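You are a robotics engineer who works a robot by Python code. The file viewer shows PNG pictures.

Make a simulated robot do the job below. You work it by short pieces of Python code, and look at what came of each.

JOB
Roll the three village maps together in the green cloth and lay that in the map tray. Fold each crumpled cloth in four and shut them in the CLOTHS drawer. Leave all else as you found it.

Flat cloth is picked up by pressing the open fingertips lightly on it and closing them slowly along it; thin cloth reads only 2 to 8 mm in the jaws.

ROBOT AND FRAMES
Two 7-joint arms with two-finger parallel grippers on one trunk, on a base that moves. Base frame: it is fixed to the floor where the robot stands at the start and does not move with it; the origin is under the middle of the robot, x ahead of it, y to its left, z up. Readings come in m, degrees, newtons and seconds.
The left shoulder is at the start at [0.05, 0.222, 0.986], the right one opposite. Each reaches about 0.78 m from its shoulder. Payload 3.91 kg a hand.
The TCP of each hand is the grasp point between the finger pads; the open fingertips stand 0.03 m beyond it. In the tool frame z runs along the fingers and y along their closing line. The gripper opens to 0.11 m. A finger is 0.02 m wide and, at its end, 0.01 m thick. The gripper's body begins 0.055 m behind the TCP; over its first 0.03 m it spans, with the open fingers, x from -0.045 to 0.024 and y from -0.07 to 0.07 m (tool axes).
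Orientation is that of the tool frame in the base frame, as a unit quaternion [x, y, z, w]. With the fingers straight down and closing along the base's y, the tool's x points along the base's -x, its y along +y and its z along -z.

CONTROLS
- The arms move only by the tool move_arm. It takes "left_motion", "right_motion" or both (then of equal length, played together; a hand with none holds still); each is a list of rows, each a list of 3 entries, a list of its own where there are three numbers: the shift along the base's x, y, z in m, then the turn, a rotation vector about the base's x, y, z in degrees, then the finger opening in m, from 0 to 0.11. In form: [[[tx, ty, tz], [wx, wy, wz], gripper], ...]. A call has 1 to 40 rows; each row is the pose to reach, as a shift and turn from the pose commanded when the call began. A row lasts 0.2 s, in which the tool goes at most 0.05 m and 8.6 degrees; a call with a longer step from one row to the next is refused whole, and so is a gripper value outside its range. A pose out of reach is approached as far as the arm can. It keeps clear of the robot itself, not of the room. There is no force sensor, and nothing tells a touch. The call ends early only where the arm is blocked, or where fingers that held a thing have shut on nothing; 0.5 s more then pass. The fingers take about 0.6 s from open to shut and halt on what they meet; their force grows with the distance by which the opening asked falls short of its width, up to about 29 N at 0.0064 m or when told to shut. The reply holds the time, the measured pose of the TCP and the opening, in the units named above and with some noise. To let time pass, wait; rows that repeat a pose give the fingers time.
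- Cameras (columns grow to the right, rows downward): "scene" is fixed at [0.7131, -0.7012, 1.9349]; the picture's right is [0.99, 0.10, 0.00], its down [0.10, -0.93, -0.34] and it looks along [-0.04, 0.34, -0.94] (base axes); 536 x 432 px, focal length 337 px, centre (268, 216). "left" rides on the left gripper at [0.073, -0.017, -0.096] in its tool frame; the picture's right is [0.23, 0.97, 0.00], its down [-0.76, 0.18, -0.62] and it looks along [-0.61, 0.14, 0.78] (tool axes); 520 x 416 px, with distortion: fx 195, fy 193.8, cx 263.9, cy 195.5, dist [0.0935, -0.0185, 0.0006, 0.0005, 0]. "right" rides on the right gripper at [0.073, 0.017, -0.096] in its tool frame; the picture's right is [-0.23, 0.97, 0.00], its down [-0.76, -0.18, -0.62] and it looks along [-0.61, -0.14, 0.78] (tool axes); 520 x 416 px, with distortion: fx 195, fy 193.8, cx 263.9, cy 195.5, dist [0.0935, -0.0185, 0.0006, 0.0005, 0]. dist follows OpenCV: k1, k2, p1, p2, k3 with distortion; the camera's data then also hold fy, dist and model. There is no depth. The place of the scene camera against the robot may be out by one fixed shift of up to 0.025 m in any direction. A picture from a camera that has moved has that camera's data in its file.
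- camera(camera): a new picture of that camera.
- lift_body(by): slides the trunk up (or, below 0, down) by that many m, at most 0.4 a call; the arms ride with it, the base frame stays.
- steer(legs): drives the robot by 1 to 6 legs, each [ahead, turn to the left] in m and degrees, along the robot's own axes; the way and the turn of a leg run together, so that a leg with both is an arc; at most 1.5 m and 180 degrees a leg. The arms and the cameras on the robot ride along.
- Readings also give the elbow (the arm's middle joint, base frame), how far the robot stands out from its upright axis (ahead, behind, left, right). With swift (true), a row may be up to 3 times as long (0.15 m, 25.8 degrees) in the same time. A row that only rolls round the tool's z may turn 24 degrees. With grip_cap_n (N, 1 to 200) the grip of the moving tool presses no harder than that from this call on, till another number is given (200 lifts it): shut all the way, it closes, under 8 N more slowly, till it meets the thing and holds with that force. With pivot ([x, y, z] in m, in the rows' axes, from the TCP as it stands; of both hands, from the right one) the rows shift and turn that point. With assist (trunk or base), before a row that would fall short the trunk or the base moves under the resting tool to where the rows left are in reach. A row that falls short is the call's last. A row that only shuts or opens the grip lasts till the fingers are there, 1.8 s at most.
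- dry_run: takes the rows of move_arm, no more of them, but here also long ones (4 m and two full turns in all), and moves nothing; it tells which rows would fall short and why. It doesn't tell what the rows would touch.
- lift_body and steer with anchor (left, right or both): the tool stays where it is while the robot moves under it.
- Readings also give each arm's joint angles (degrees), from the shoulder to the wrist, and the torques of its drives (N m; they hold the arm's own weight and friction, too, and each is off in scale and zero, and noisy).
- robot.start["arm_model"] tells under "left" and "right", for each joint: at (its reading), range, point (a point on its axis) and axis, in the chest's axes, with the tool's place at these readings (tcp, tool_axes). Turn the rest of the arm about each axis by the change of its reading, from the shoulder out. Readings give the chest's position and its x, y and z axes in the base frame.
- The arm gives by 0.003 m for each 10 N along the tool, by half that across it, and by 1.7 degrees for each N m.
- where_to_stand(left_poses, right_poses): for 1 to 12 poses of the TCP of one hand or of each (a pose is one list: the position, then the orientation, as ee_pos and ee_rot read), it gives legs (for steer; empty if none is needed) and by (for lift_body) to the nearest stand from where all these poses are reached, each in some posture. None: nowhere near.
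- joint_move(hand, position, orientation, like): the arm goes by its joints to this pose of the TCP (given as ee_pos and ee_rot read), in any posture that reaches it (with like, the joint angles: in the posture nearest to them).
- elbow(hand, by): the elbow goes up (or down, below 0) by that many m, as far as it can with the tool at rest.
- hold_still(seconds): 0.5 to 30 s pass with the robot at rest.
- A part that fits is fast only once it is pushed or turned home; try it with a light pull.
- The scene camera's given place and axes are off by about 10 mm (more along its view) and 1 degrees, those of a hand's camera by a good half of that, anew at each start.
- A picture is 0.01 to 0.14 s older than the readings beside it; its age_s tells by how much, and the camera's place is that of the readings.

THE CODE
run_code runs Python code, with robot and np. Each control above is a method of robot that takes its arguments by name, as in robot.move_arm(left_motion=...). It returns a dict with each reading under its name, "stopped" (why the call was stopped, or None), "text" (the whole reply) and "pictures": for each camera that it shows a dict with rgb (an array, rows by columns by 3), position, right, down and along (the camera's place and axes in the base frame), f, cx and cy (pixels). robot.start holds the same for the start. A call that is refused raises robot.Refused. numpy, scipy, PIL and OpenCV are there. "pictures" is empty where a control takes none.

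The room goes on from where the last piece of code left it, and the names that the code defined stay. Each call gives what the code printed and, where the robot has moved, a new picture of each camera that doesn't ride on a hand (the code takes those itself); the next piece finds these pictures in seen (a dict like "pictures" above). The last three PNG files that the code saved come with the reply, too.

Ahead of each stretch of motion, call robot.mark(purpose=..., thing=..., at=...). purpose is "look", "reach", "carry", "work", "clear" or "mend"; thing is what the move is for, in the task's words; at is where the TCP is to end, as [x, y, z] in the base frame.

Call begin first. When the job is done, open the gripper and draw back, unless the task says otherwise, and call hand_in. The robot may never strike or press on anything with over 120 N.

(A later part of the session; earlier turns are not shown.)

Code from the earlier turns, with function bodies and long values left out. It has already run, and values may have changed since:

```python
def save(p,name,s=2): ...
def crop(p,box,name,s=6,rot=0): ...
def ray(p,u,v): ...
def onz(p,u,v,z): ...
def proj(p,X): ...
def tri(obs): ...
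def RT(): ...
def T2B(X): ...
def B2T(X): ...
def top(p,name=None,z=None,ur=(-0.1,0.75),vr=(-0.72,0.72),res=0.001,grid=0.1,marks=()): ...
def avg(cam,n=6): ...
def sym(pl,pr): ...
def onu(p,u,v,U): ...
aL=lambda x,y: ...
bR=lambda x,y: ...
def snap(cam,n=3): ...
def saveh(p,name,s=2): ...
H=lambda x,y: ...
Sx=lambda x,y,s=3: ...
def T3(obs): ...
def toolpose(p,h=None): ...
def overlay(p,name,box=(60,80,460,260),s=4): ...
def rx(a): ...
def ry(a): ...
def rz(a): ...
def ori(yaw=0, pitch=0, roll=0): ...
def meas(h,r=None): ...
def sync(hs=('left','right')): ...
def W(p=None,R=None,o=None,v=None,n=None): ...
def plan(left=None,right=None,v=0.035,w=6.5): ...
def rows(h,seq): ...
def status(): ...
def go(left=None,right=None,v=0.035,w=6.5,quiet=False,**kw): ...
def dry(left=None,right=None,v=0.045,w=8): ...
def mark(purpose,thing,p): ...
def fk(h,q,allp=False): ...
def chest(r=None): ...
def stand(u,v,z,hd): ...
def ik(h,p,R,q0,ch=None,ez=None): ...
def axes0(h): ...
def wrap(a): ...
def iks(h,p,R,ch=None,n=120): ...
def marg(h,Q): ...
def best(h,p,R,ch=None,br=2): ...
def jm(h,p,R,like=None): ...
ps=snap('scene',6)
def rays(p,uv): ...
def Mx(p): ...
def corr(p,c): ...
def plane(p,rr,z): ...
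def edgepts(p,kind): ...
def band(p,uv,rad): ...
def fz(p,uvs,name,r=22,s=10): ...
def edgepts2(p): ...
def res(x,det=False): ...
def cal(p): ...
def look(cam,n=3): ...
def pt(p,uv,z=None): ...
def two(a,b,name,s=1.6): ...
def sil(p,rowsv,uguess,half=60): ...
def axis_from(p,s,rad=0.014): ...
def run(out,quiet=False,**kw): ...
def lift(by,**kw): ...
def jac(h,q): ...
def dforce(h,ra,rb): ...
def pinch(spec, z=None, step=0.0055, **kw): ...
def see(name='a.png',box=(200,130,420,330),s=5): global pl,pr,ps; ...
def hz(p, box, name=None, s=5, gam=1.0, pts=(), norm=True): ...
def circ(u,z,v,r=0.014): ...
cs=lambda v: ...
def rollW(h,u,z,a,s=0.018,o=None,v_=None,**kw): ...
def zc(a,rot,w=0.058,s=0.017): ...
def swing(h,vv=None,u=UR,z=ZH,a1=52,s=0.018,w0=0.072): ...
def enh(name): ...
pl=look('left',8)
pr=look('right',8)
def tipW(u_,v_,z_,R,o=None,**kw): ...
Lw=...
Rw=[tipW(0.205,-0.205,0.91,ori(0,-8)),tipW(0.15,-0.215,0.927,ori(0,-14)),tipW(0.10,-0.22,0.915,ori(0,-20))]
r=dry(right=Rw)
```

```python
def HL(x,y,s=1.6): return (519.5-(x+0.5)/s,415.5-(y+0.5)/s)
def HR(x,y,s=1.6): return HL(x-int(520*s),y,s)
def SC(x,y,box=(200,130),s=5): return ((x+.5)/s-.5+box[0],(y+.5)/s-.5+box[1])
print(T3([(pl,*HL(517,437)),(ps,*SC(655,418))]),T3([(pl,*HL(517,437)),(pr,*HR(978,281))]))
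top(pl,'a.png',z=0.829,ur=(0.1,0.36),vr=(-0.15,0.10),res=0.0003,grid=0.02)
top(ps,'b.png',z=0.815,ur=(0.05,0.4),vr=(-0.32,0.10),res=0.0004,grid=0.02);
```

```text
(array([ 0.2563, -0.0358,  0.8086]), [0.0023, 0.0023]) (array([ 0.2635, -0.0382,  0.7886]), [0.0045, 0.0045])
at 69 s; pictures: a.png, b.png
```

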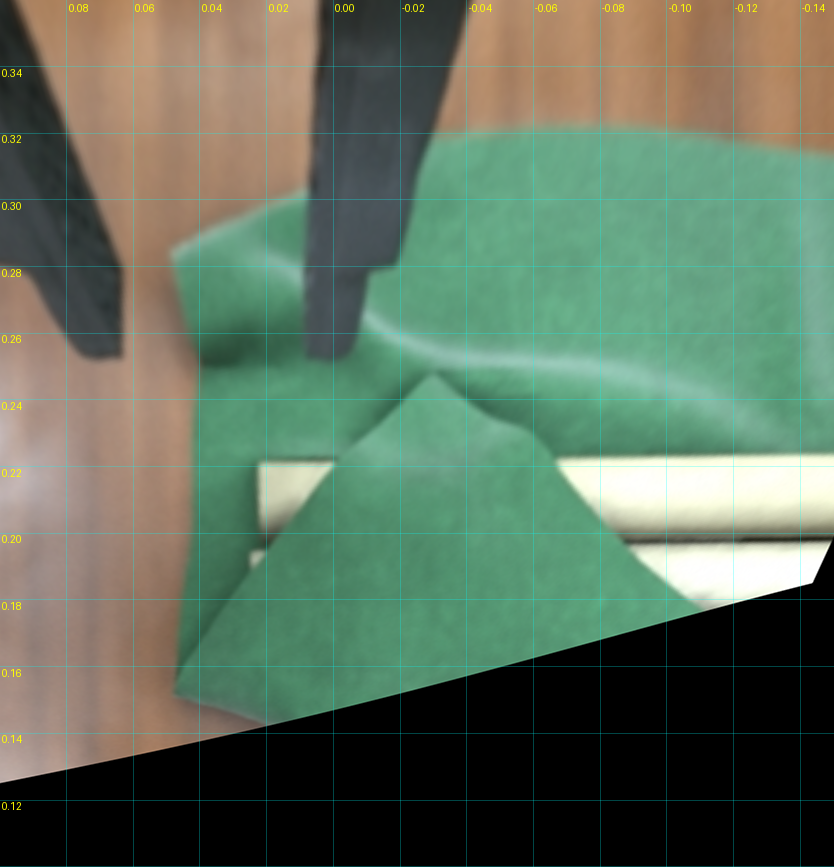

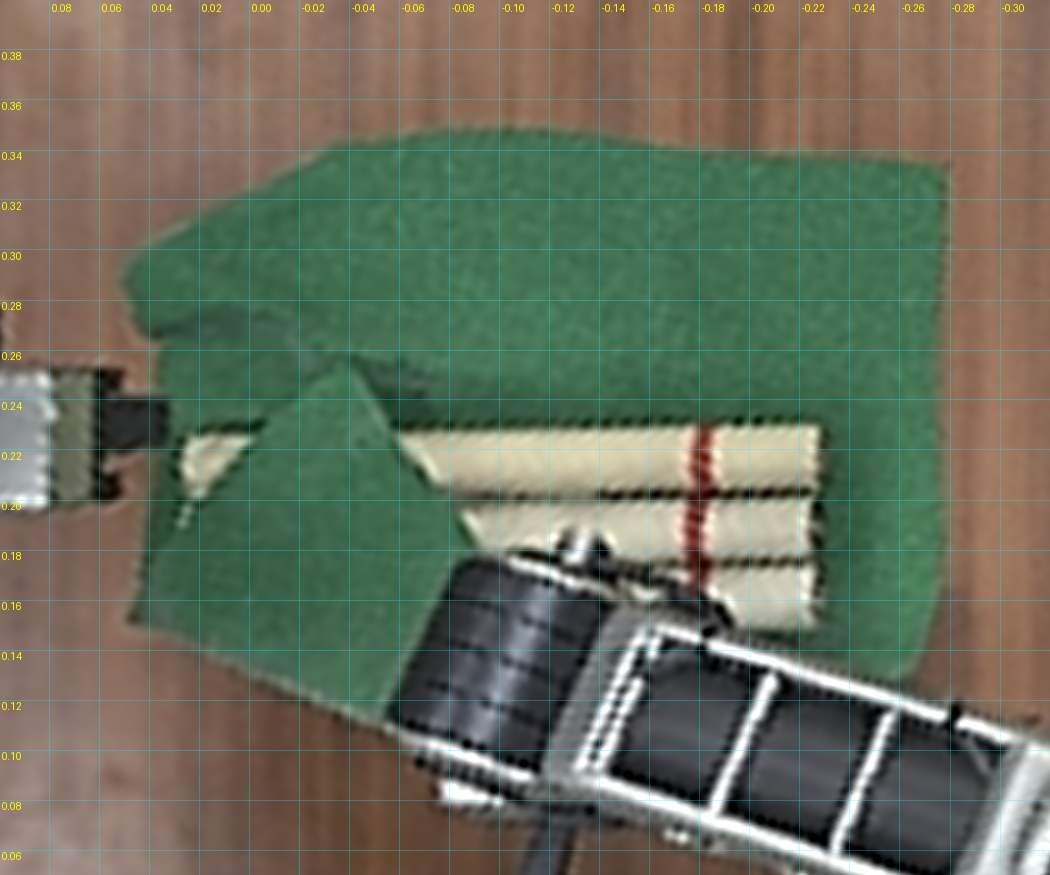

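```python
Lw=[tipW(0.222,-0.028,0.848,ori(0),0.036),tipW(0.219,-0.031,0.835,ori(0)),tipW(0.219,-0.031,0.8272,ori(0),v=0.005)]
mark('mend','left corner of the green flap',Lw[-1]['p'])
go(left=Lw,v=0.025)
see('b.png',None)
```

```text
left [ 0.219  -0.0315  0.8586] err mm [ 0.  -0.5  1.4] deg 0.2 open 0.0348 q [90.8, 19.3, -111.4, 102.7, 85.7, -69.2, 85.7] el [0.18 0.24 1.15]
right [ 0.1099 -0.2203  0.9433] err mm [-0.4 -0.3  0.1] deg 0.2 open 0.0024 q [105.6, 44.3, -114.7, 124.9, 111.2, -78.0, 71.4] el [ 0.09 -0.48  1.21]
t 70.9 stopped None chest [-0.1677 -0.0584  1.1554]
at 71 s; pictures: scene, b.png
```

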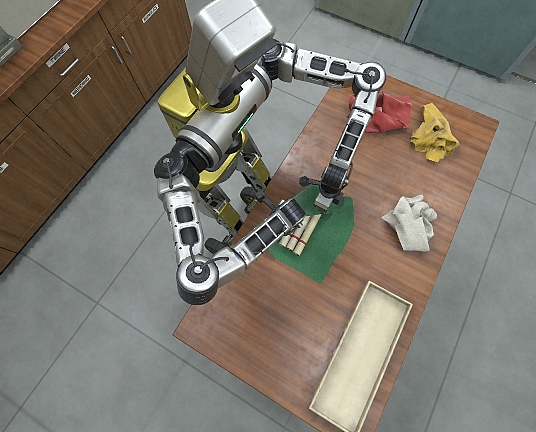

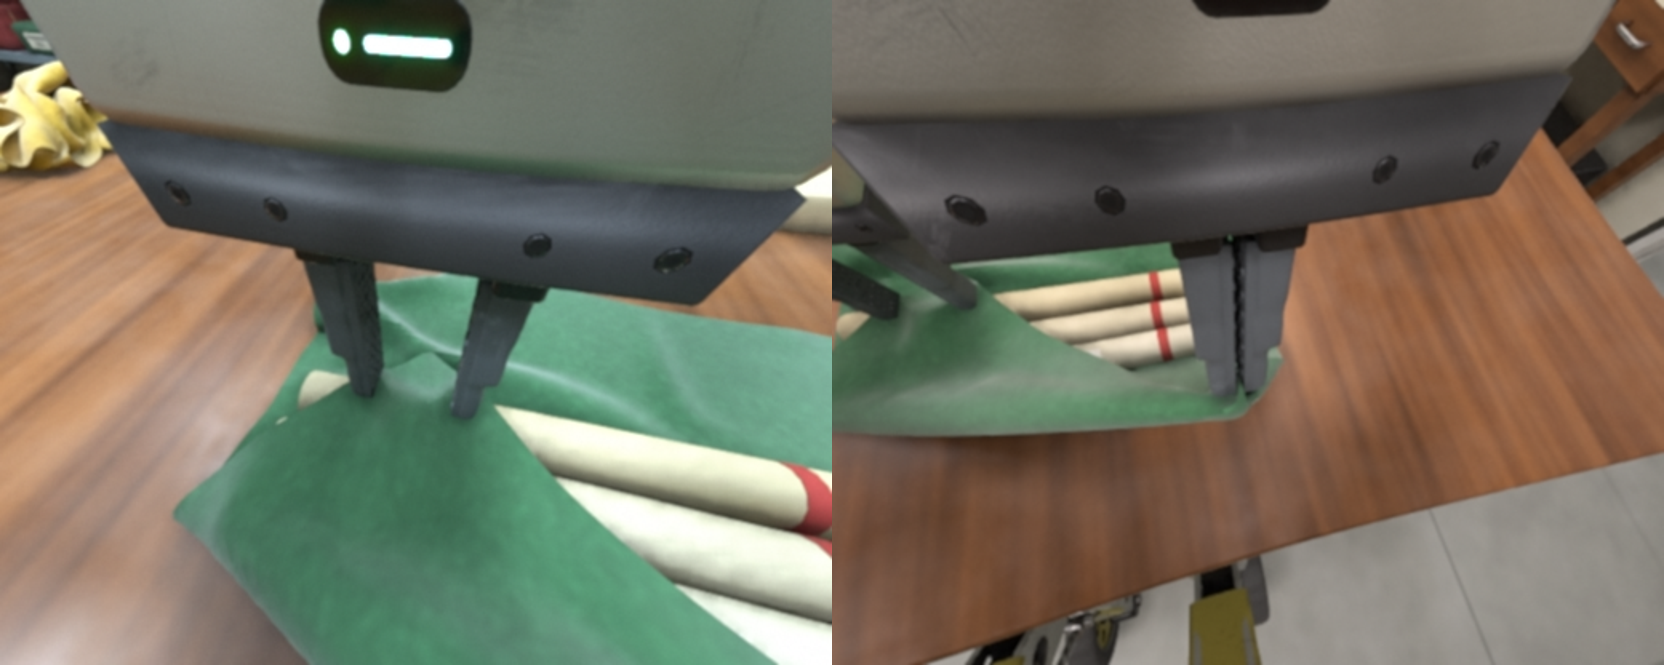

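```python
pinch({'left':-0.5},z=0.8572,step=0.005)
Lw=[tipW(0.195,-0.02,0.875,ori(0,-6)),tipW(0.125,0.012,0.912,ori(0,-16)),tipW(0.06,0.024,0.885,ori(0,-25)),tipW(0.032,0.026,0.84,ori(0,-28)),tipW(0.03,0.026,0.82,ori(0,-28))]
Rw=[tipW(0.095,-0.22,0.913,ori(0,-20)),tipW(0.085,-0.218,0.91,ori(0,-22)),tipW(0.05,-0.217,0.88,ori(0,-26)),tipW(0.026,-0.217,0.835,ori(0,-28)),tipW(0.022,-0.217,0.809,ori(0,-28))]
r=dry(left=Lw,right=Rw)
if 'every row' in r['text']: go(left=Lw,right=Rw,v=0.025)
see()
```

```text
left [ 0.2196 -0.0384  0.8587] err mm [0.6 0.6 1.5] deg 0.3 open 0.0022 q [90.4, 18.3, -110.9, 101.5, 86.3, -69.4, 85.4] el [0.18 0.23 1.15]
right [ 0.1099 -0.2201  0.9433] err mm [-0.4 -0.1  0.1] deg 0.2 open 0.0024 q [105.6, 44.2, -114.7, 124.9, 111.3, -78.0, 71.4] el [ 0.09 -0.48  1.21]
t 72.5 stopped None chest [-0.1676 -0.0583  1.1554]
7 rows; every row is in reach
left [0.0432 0.0251 0.8467] err mm [-0.9 -0.9  0.2] deg 0.4 open 0.0026 q [82.9, 31.8, -113.8, 123.5, 98.7, -69.1, 88.0] el [0.15 0.3  1.12]
right [ 0.0351 -0.2156  0.8354] err mm [-0.9  1.4 -0.1] deg 0.3 open 0.0024 q [89.4, 40.4, -124.7, 126.7, 97.7, -65.8, 76.7] el [ 0.11 -0.47  1.14]
t 75.3 stopped None chest [-0.1674 -0.0584  1.1556]
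at 75 s; pictures: scene, a.png, s.png
```

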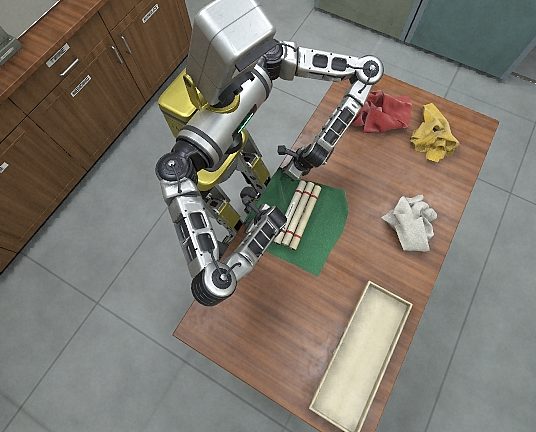

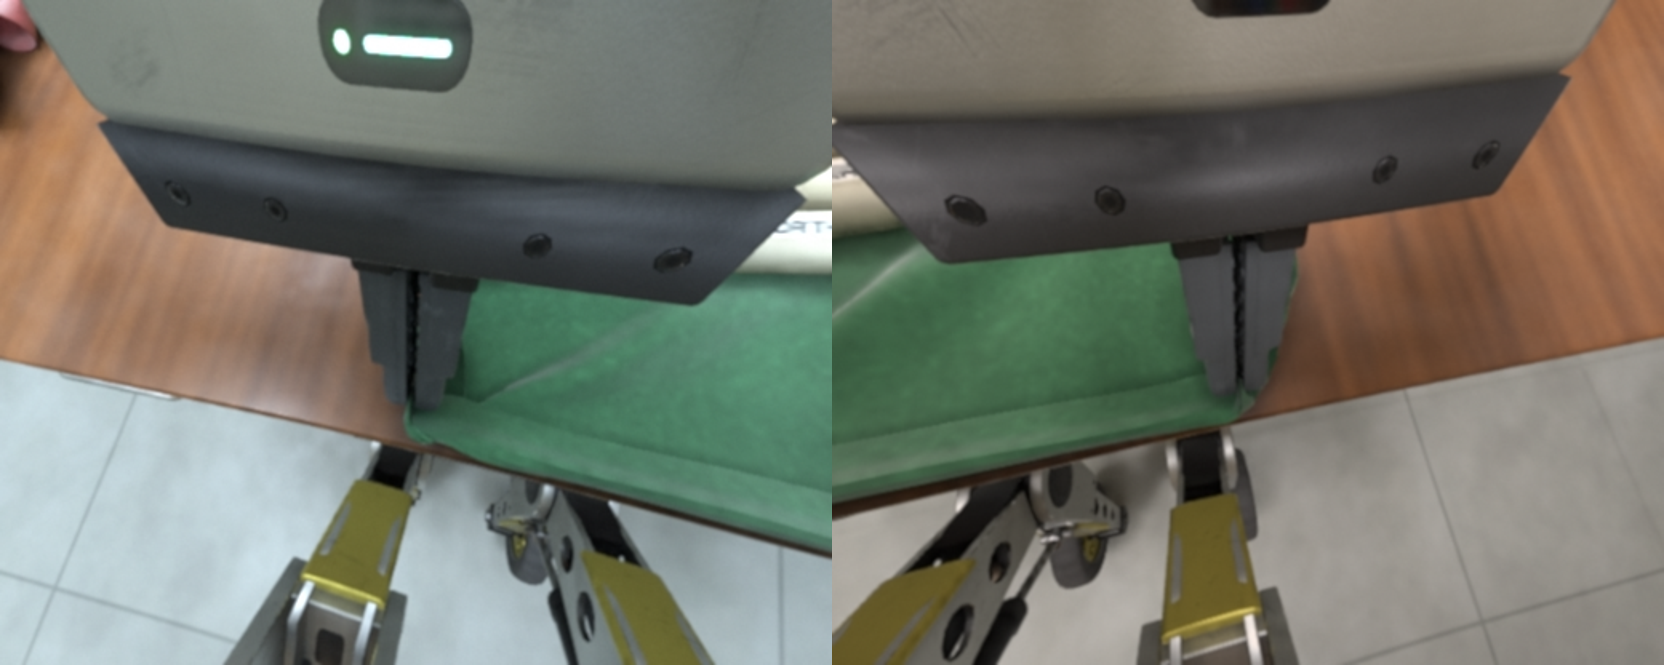

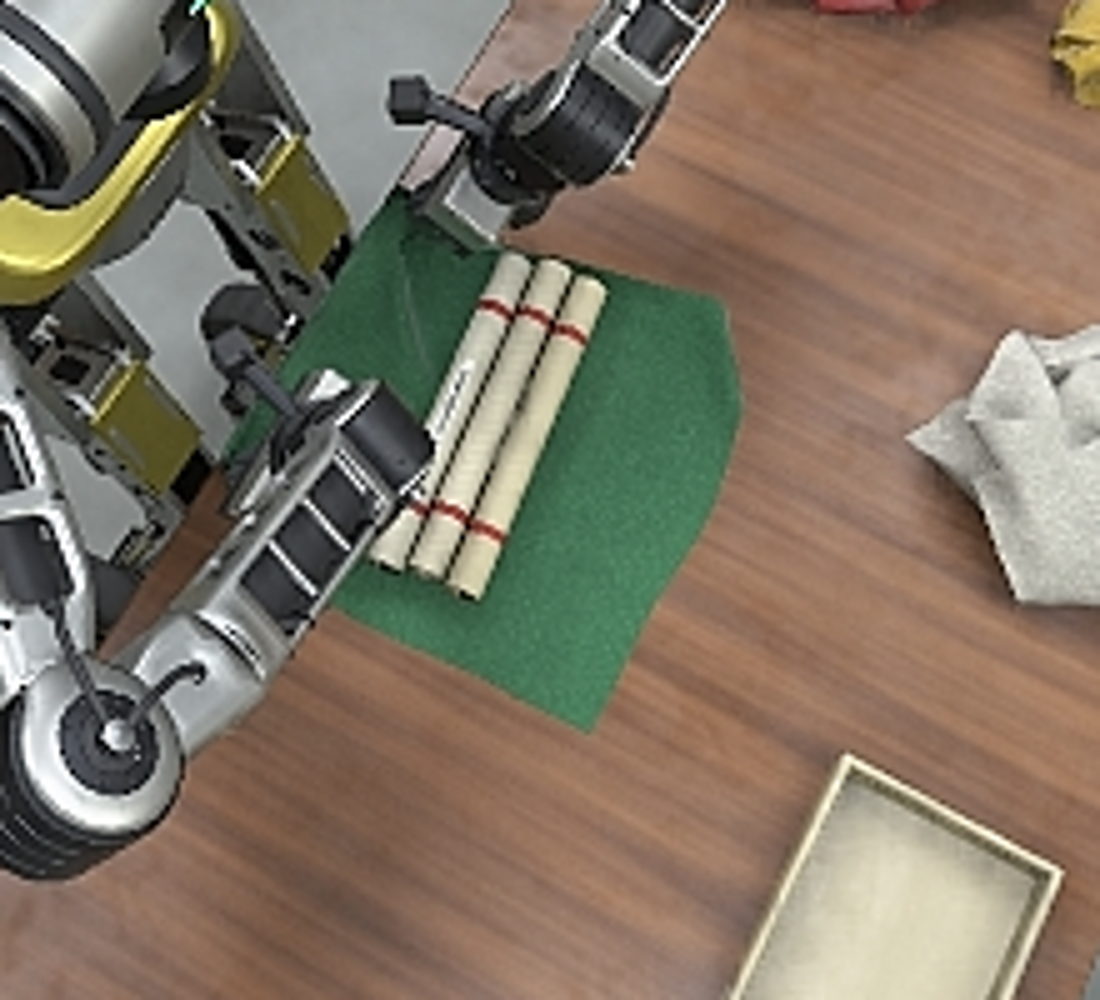

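```python
ps=look('scene',8)
top(ps,'a.png',z=0.80,ur=(-0.05,0.4),vr=(-0.32,0.14),res=0.0004,grid=0.02)
top(ps,'b.png',z=0.818,ur=(-0.05,0.4),vr=(-0.32,0.14),res=0.0004,grid=0.02);
```

```text
at 75 s; pictures: a.png, b.png
```

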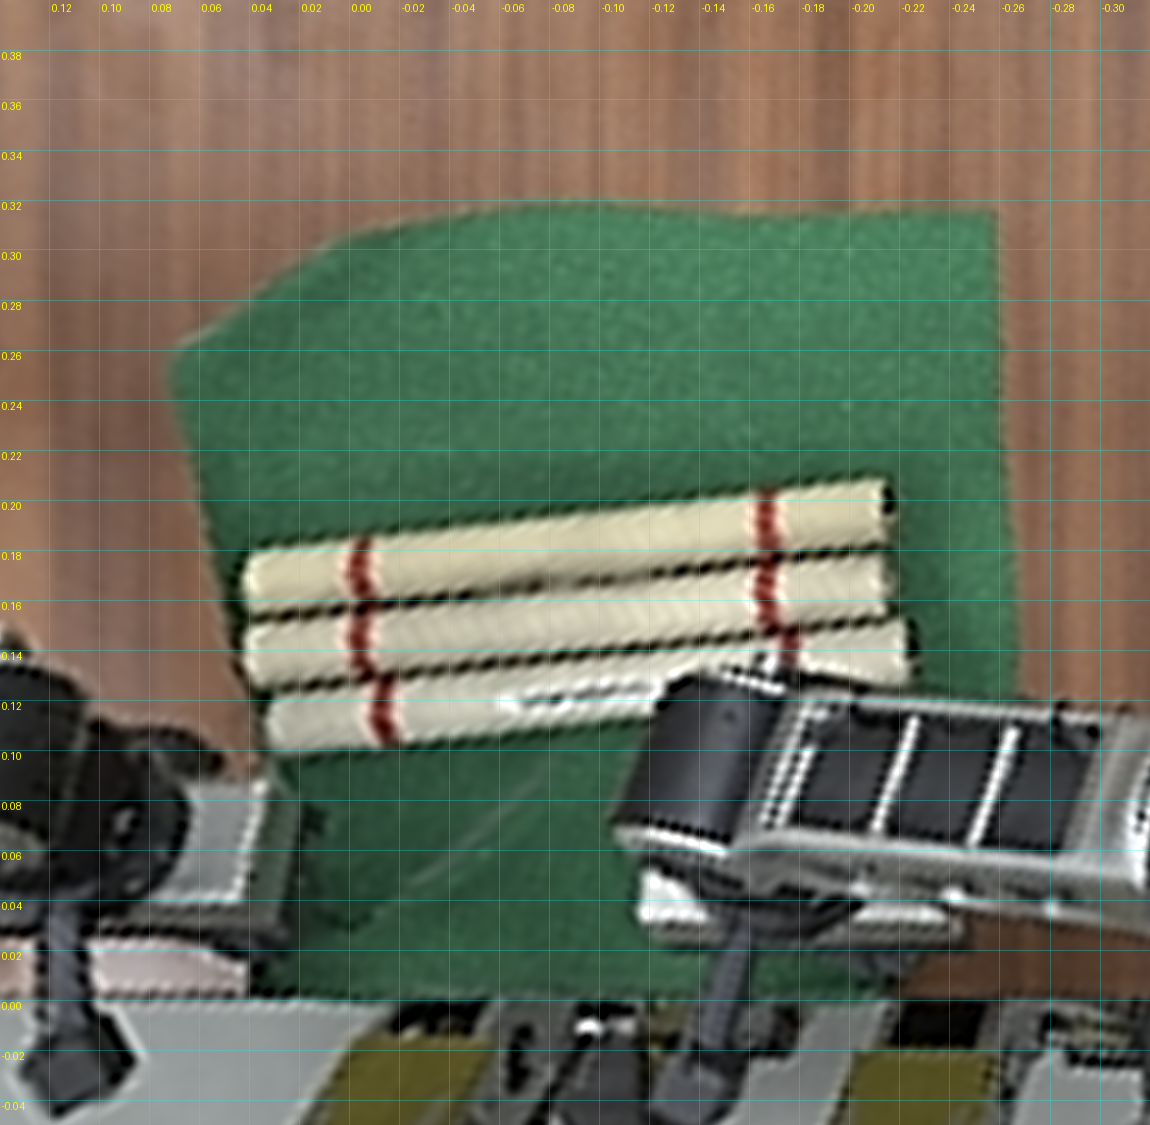

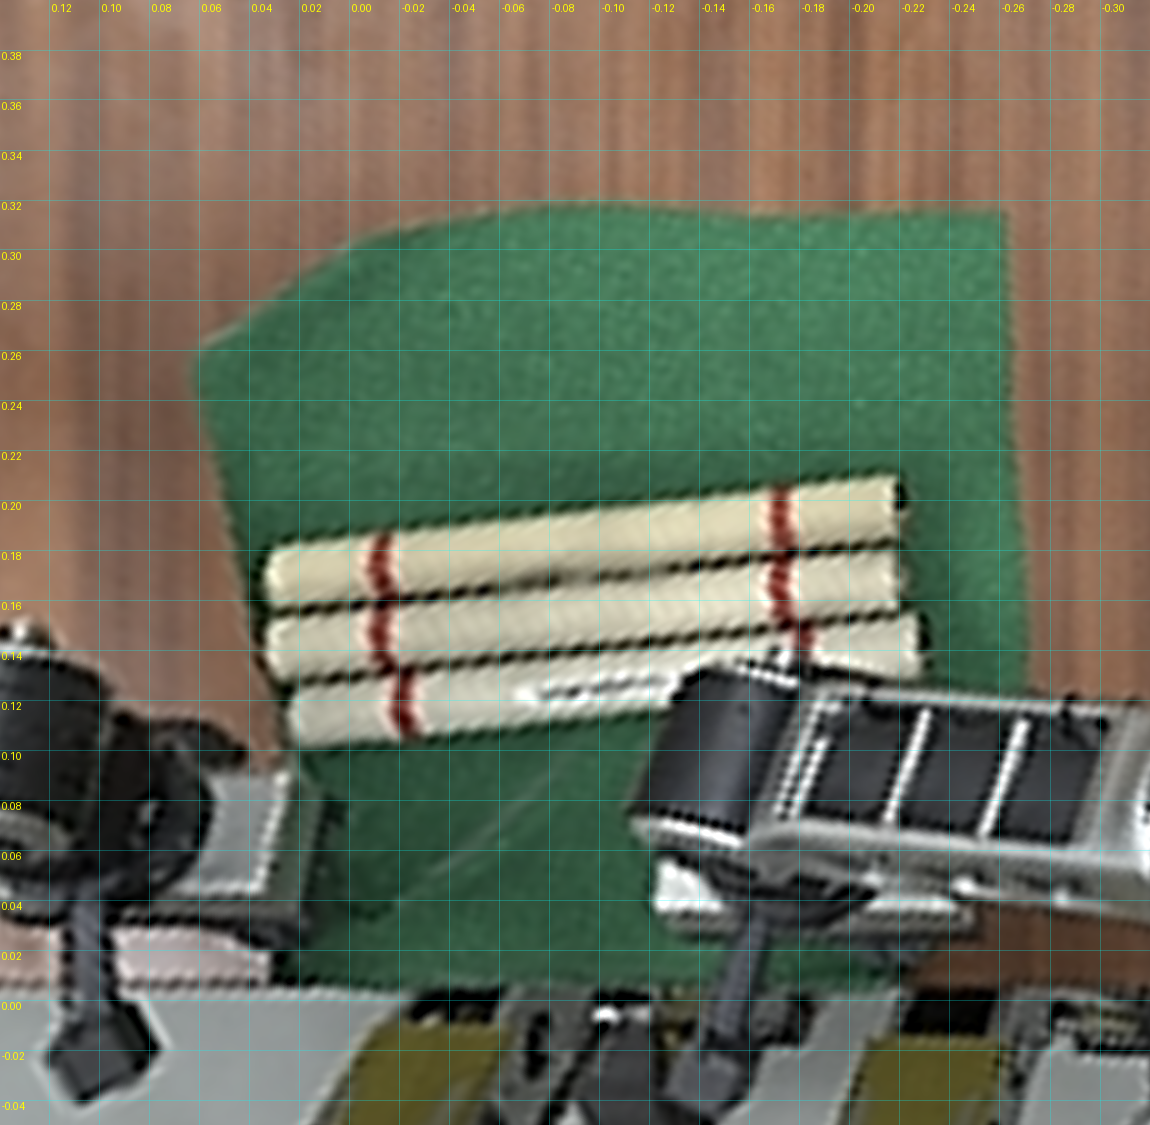

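```python
cM=np.array([0.1555,-0.103]); yM=96.5
Lw=[tipW(0.03,0.03,0.82,ori(0,-28)),W(),tipW(0.028,0.055,0.82,ori(0,-26,-8)),tipW(0.028,0.062,0.82,ori(0,-25,-12)),W()]
Rw=[tipW(0.024,-0.217,0.807,ori(0,-28)),tipW(0.024,-0.226,0.8065,ori(0,-28),0.024,n=3),tipW(0.035,-0.226,0.84,ori(5,-24),0.035),tipW(0.13,-0.15,0.872,ori(65,-5),0.1),tipW(cM[0],cM[1],0.85,ori(yM),0.102)]
mark('mend','restack the three village maps',Rw[-1]['p'])
r=dry(left=Lw,right=Rw)
if 'every row' in r['text']: go(left=Lw,right=Rw,w=7.5)
see()
top(pr,'b.png',z=0.815,ur=(0.05,0.28),vr=(-0.25,0.0),res=0.0003,grid=0.02,marks=[cM]);
```

```text
19 rows; every row is in reach
left [0.0402 0.0683 0.8464] err mm [-0.2  0.1 -0.2] deg 0.2 open 0.0022 q [82.0, 50.7, -115.8, 131.9, 92.4, -61.3, 79.2] el [0.09 0.38 1.12]
right [ 0.1547 -0.1024  0.8796] err mm [-0.8  0.6 -0.4] deg 0.2 open 0.1006 q [96.6, 18.8, -114.1, 116.4, 85.7, -67.6, -1.2] el [ 0.16 -0.37  1.18]
t 79.5 stopped None chest [-0.1674 -0.0584  1.156 ]
at 80 s; pictures: scene, a.png, s.png, b.png
```

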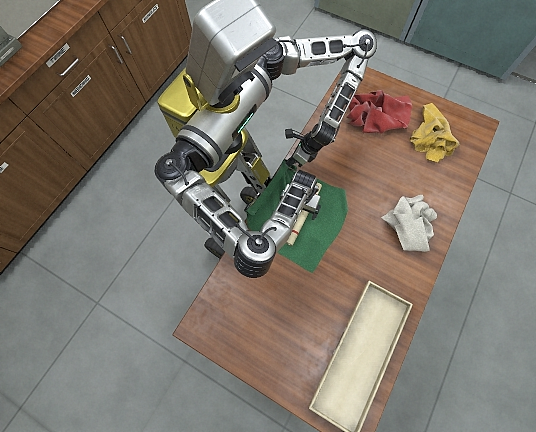

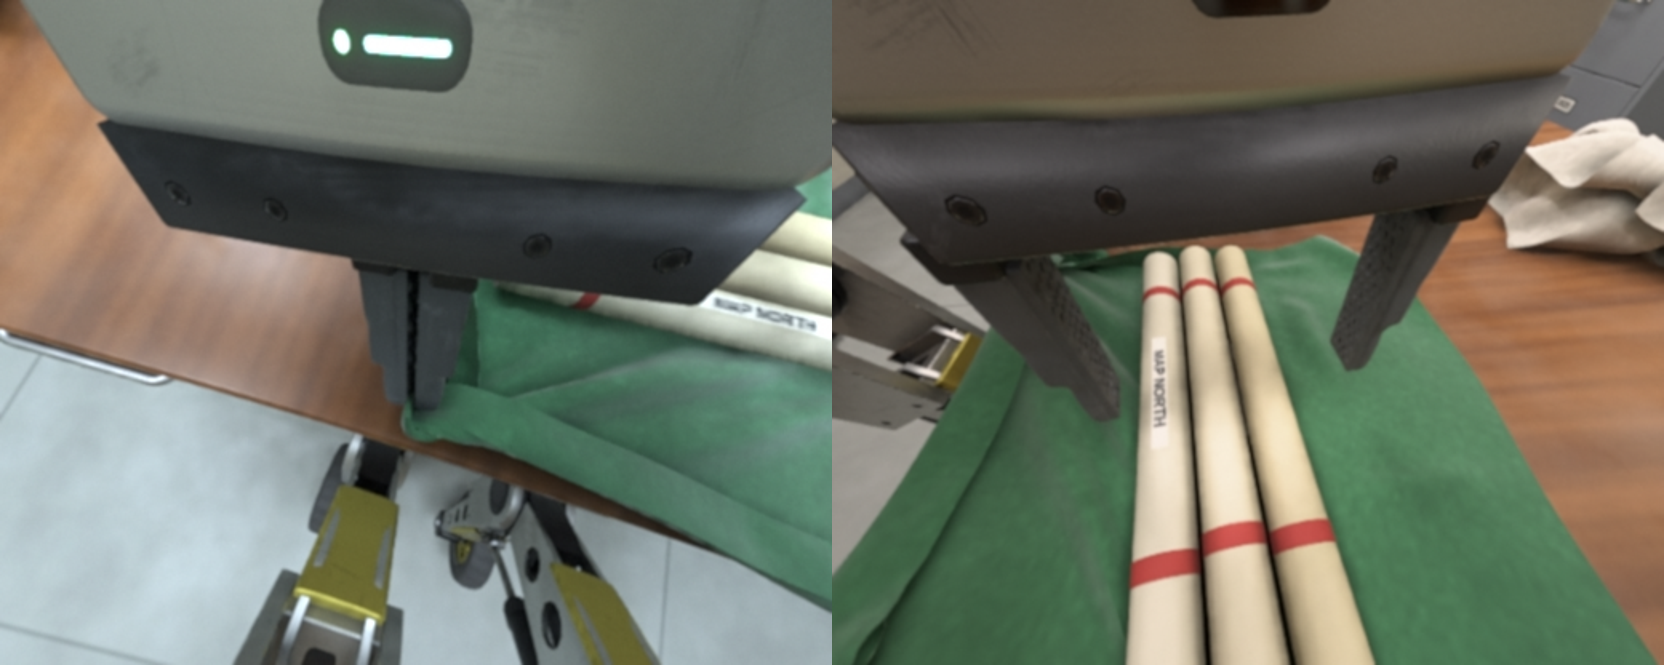

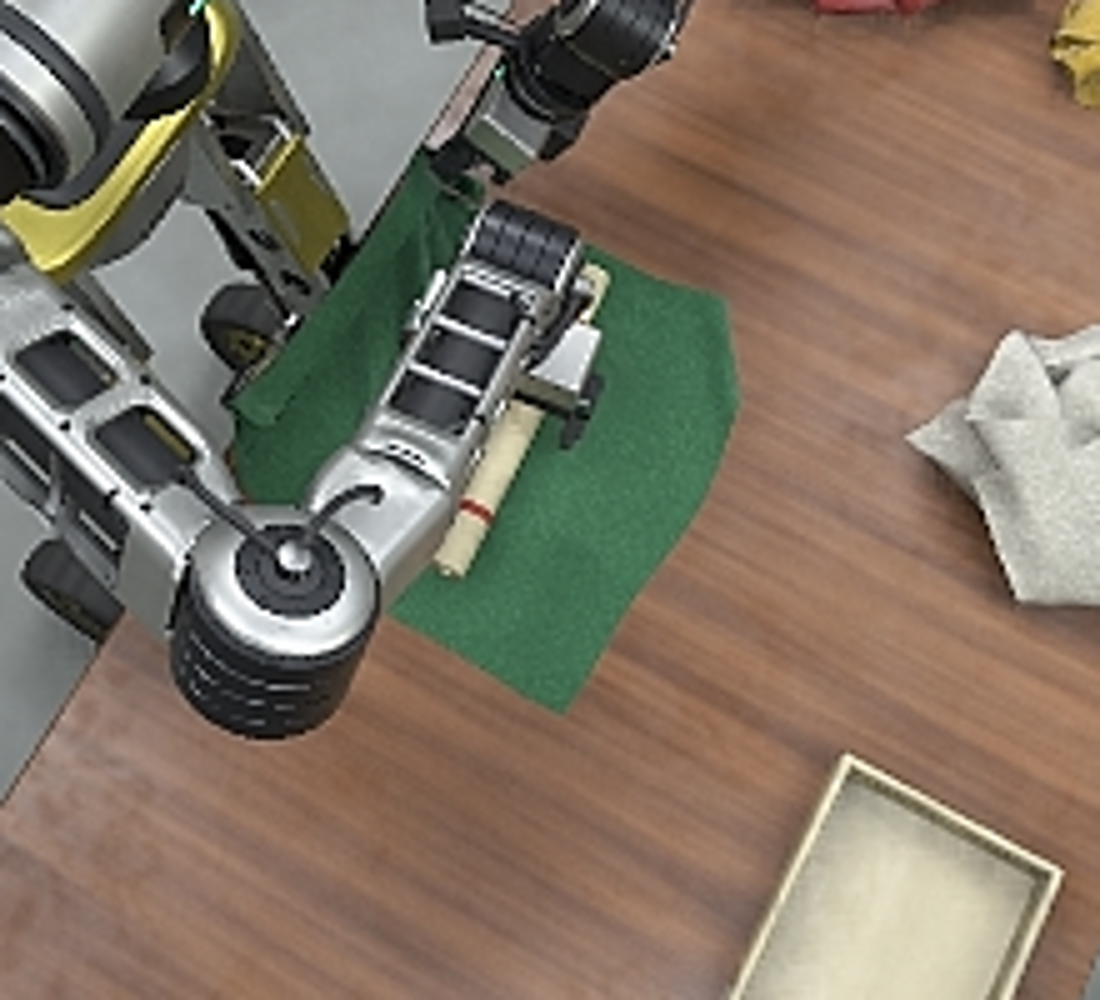

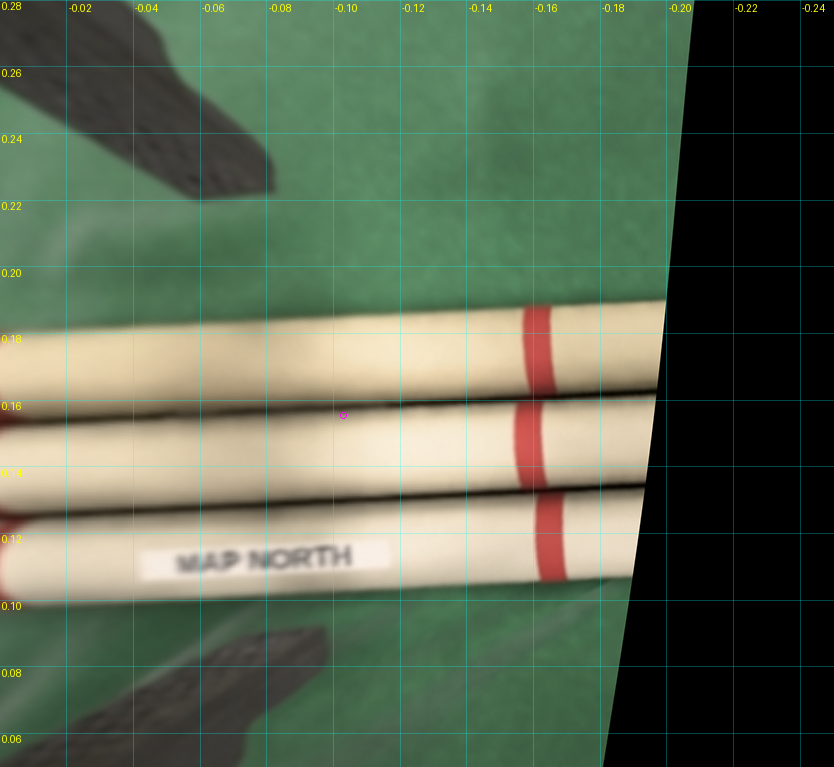

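```python
cM=np.array([0.1432,-0.090]); yM=92.6
go(right=[tipW(*cM,0.832,ori(yM),0.096),tipW(*cM,0.8118,ori(yM),0.096,v=0.012),W(o=0.081,n=3),W(n=1)],grip_cap_n=8)
go(right=[tipW(*cM,0.8075,ori(yM),0.0795,n=2),tipW(*cM,0.8025,ori(yM),0.075,n=2),W(n=1)])
see()
```

```text
left [0.0402 0.0684 0.8465] err mm [-0.2  0.2 -0.1] deg 0.2 open 0.0022 q [82.1, 50.8, -115.8, 131.9, 92.4, -61.3, 79.2] el [0.09 0.38 1.12]
right [ 0.1431 -0.0899  0.8415] err mm [-0.1  0.1 -0.3] deg 0.2 open 0.0821 q [91.4, 15.0, -116.8, 114.3, 79.6, -65.6, 7.0] el [ 0.17 -0.35  1.15]
t 82.0 stopped None chest [-0.1675 -0.0584  1.156 ]
left [0.0402 0.0683 0.8466] err mm [-0.2  0.1  0. ] deg 0.2 open 0.0022 q [82.1, 50.7, -115.8, 131.9, 92.4, -61.3, 79.1] el [0.09 0.38 1.12]
right [ 0.1431 -0.0904  0.8321] err mm [-0.1 -0.4 -0.4] deg 0.1 open 0.0746 q [90.3, 14.7, -117.5, 113.5, 78.4, -64.9, 7.0] el [ 0.17 -0.35  1.15]
t 83.6 stopped None chest [-0.1675 -0.0584  1.156 ]
at 84 s; pictures: scene, a.png, s.png
```

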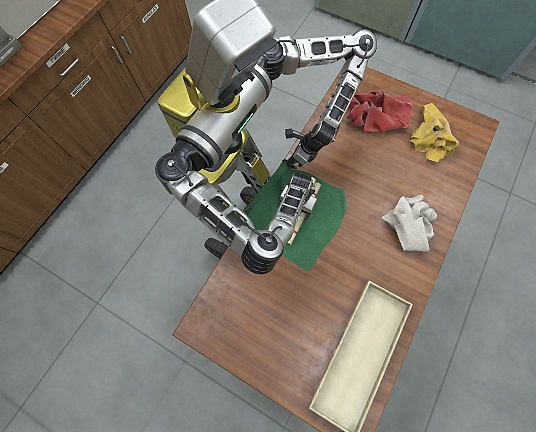

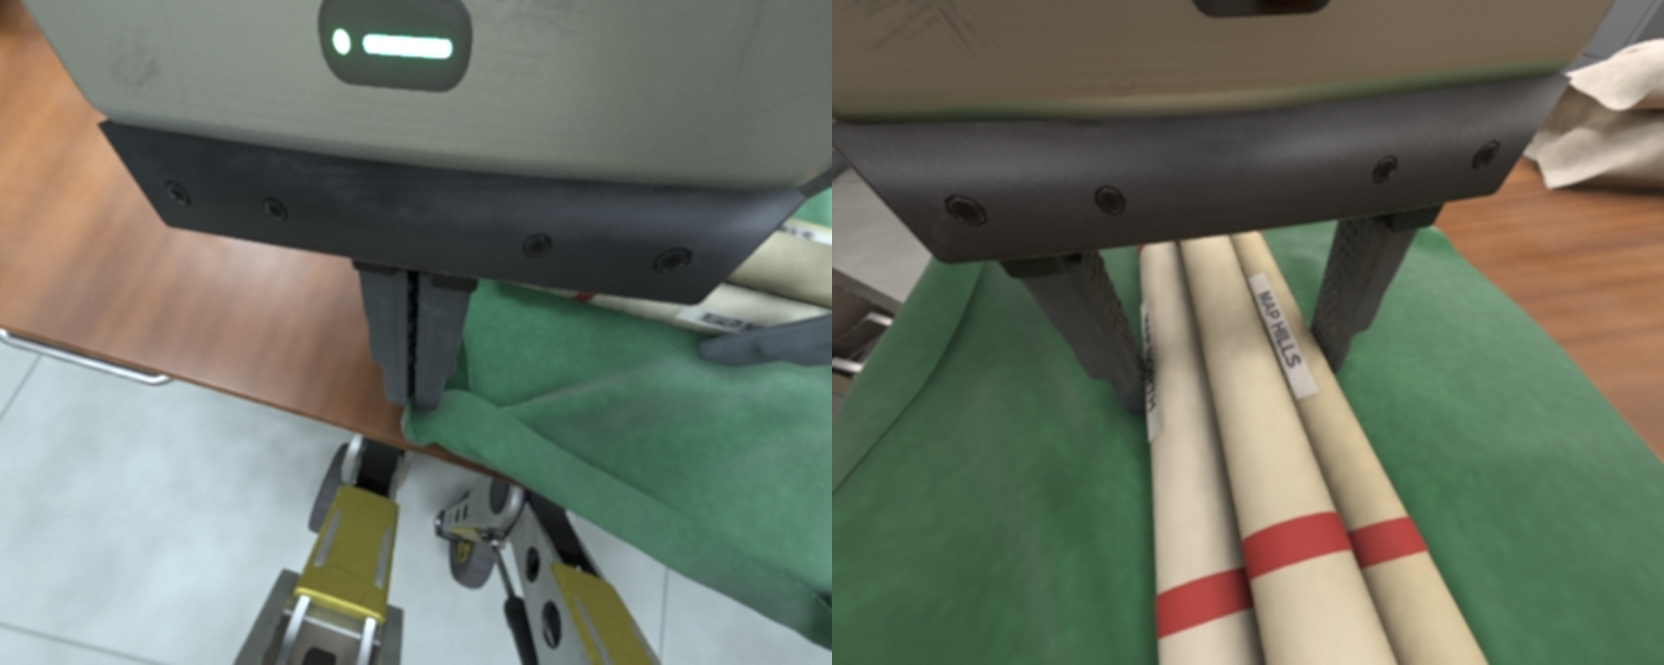

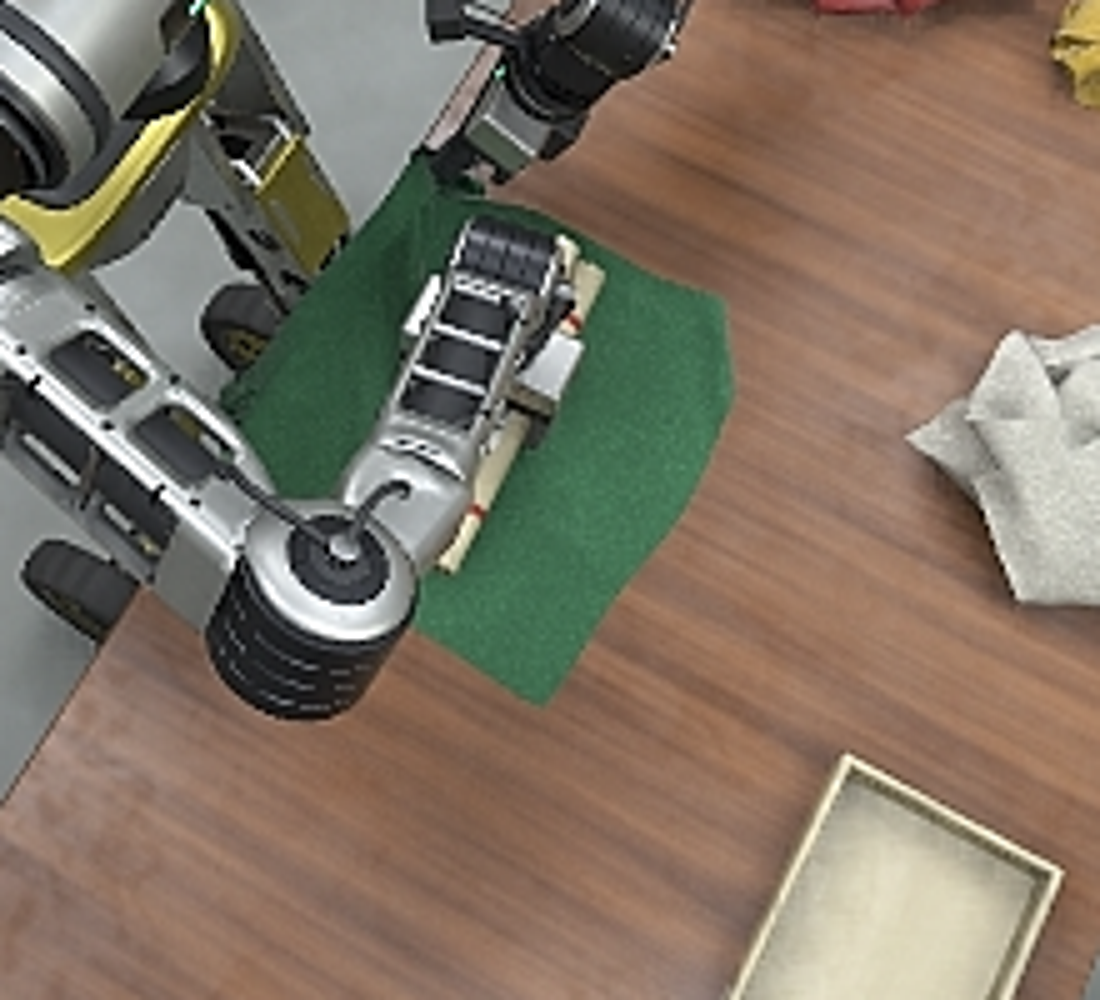

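```python
go(right=[W(o=0.0565,n=5),W(n=1)])
see()
```

```text
left [0.0402 0.0684 0.8465] err mm [-0.2  0.2 -0.1] deg 0.2 open 0.0022 q [82.1, 50.7, -115.8, 131.8, 92.4, -61.3, 79.1] el [0.09 0.38 1.12]
right [ 0.1432 -0.0904  0.8323] err mm [ 0.  -0.4 -0.2] deg 0.1 open 0.0581 q [90.3, 14.7, -117.5, 113.5, 78.4, -65.0, 7.0] el [ 0.17 -0.35  1.15]
t 85.3 stopped None chest [-0.1675 -0.0584  1.156 ]
at 85 s; pictures: scene, a.png, s.png
```

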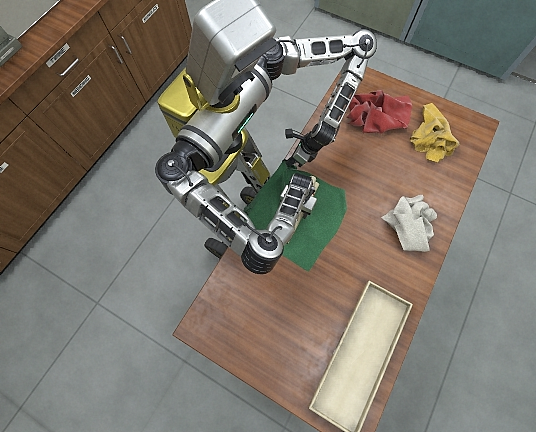

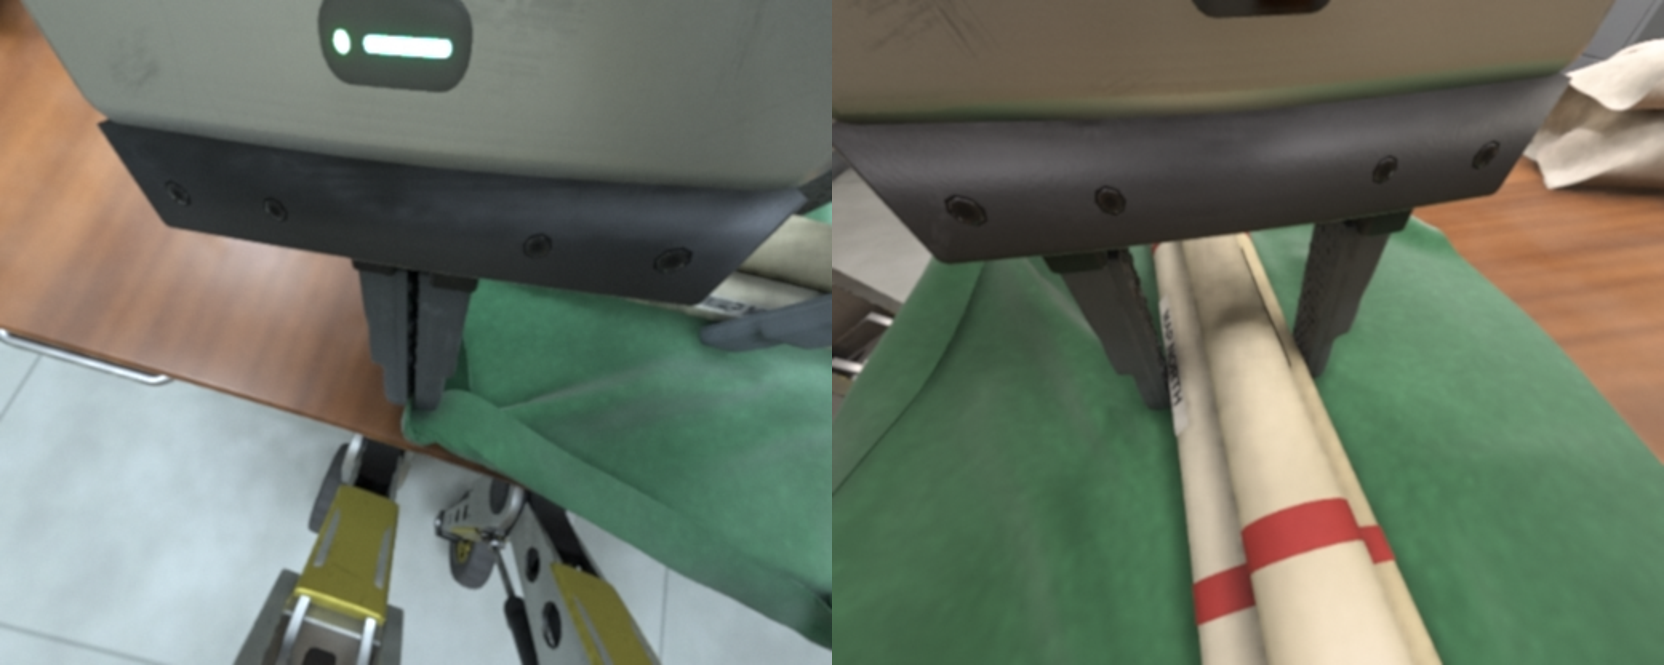

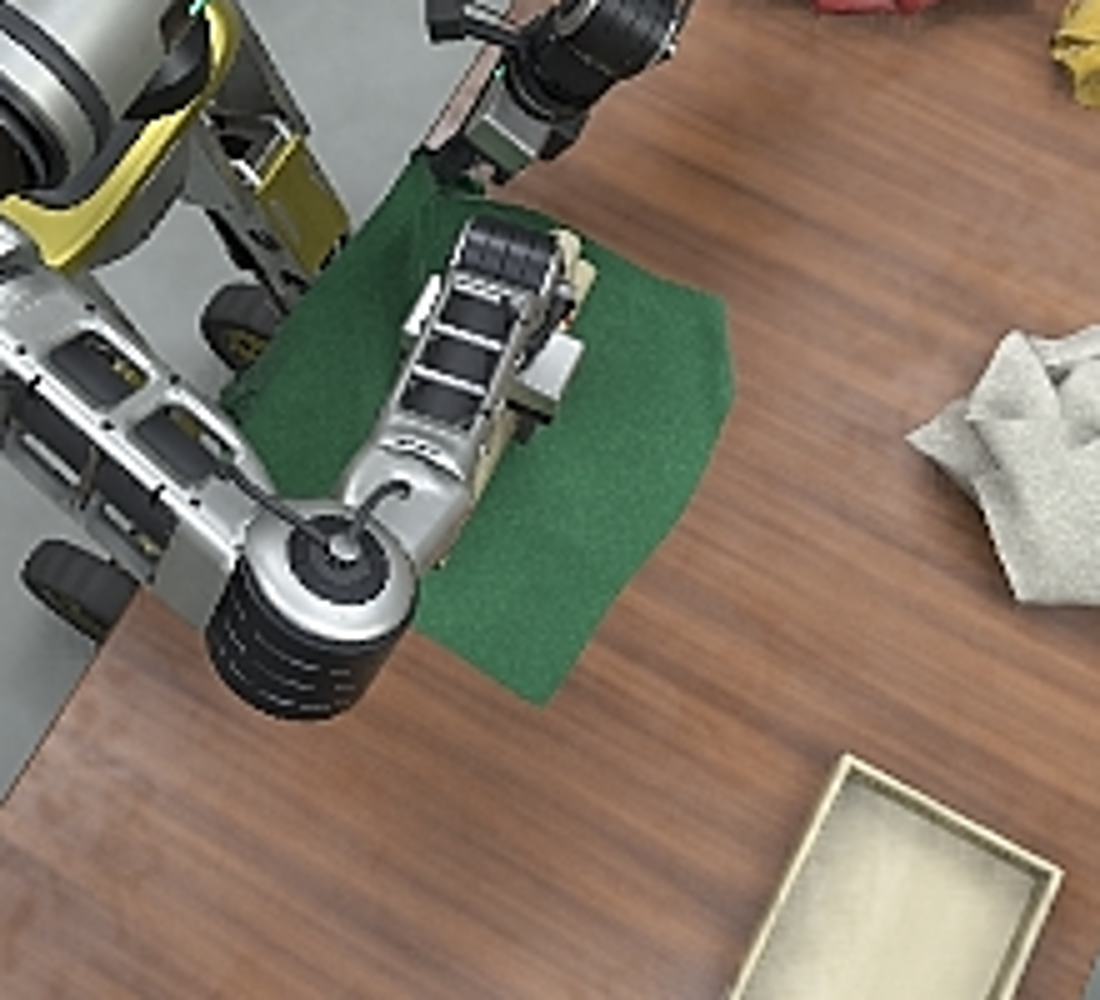

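```python
ps=look('scene',8)
top(ps,'a.png',z=0.80,ur=(-0.08,0.37),vr=(-0.32,0.14),res=0.0004,grid=0.02);
```

```text
at 85 s; pictures: a.png
```

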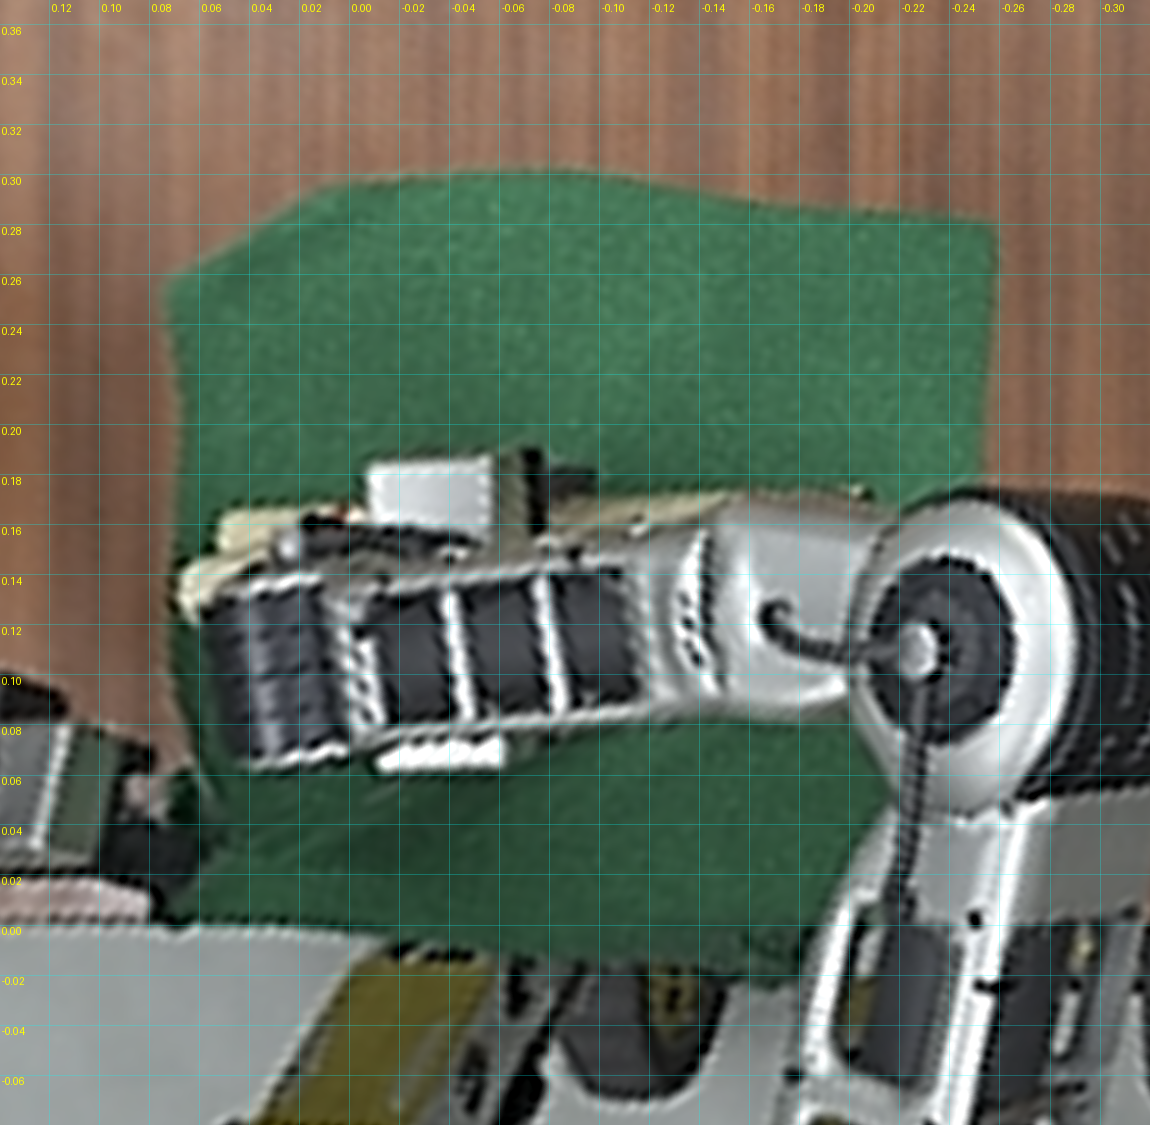

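```python
Rw=[W(o=0.054,n=1.5),tipW(0.141,-0.09,0.809,ori(92.6),n=1.5),tipW(0.092,-0.1,0.809,ori(86.7)),tipW(0.089,-0.1,0.8025,ori(86.5),n=1.5)]
mark('mend','set the stack of maps square on the green cloth',Rw[-1]['p'])
r=dry(right=Rw)
if 'every row' in r['text']: go(right=Rw,v=0.02)
see()
```

```text
6 rows; every row is in reach
left [0.0402 0.0684 0.8464] err mm [-0.2  0.2 -0.2] deg 0.2 open 0.0022 q [82.1, 50.8, -115.7, 131.9, 92.5, -61.4, 79.2] el [0.09 0.38 1.12]
right [ 0.0883 -0.0996  0.8341] err mm [-0.7  0.4  1.6] deg 0.2 open 0.0552 q [89.8, 14.8, -119.0, 124.2, 72.6, -66.6, 24.9] el [ 0.17 -0.35  1.14]
t 87.3 stopped None chest [-0.1676 -0.0584  1.1552]
at 88 s; pictures: scene, a.png, s.png
```

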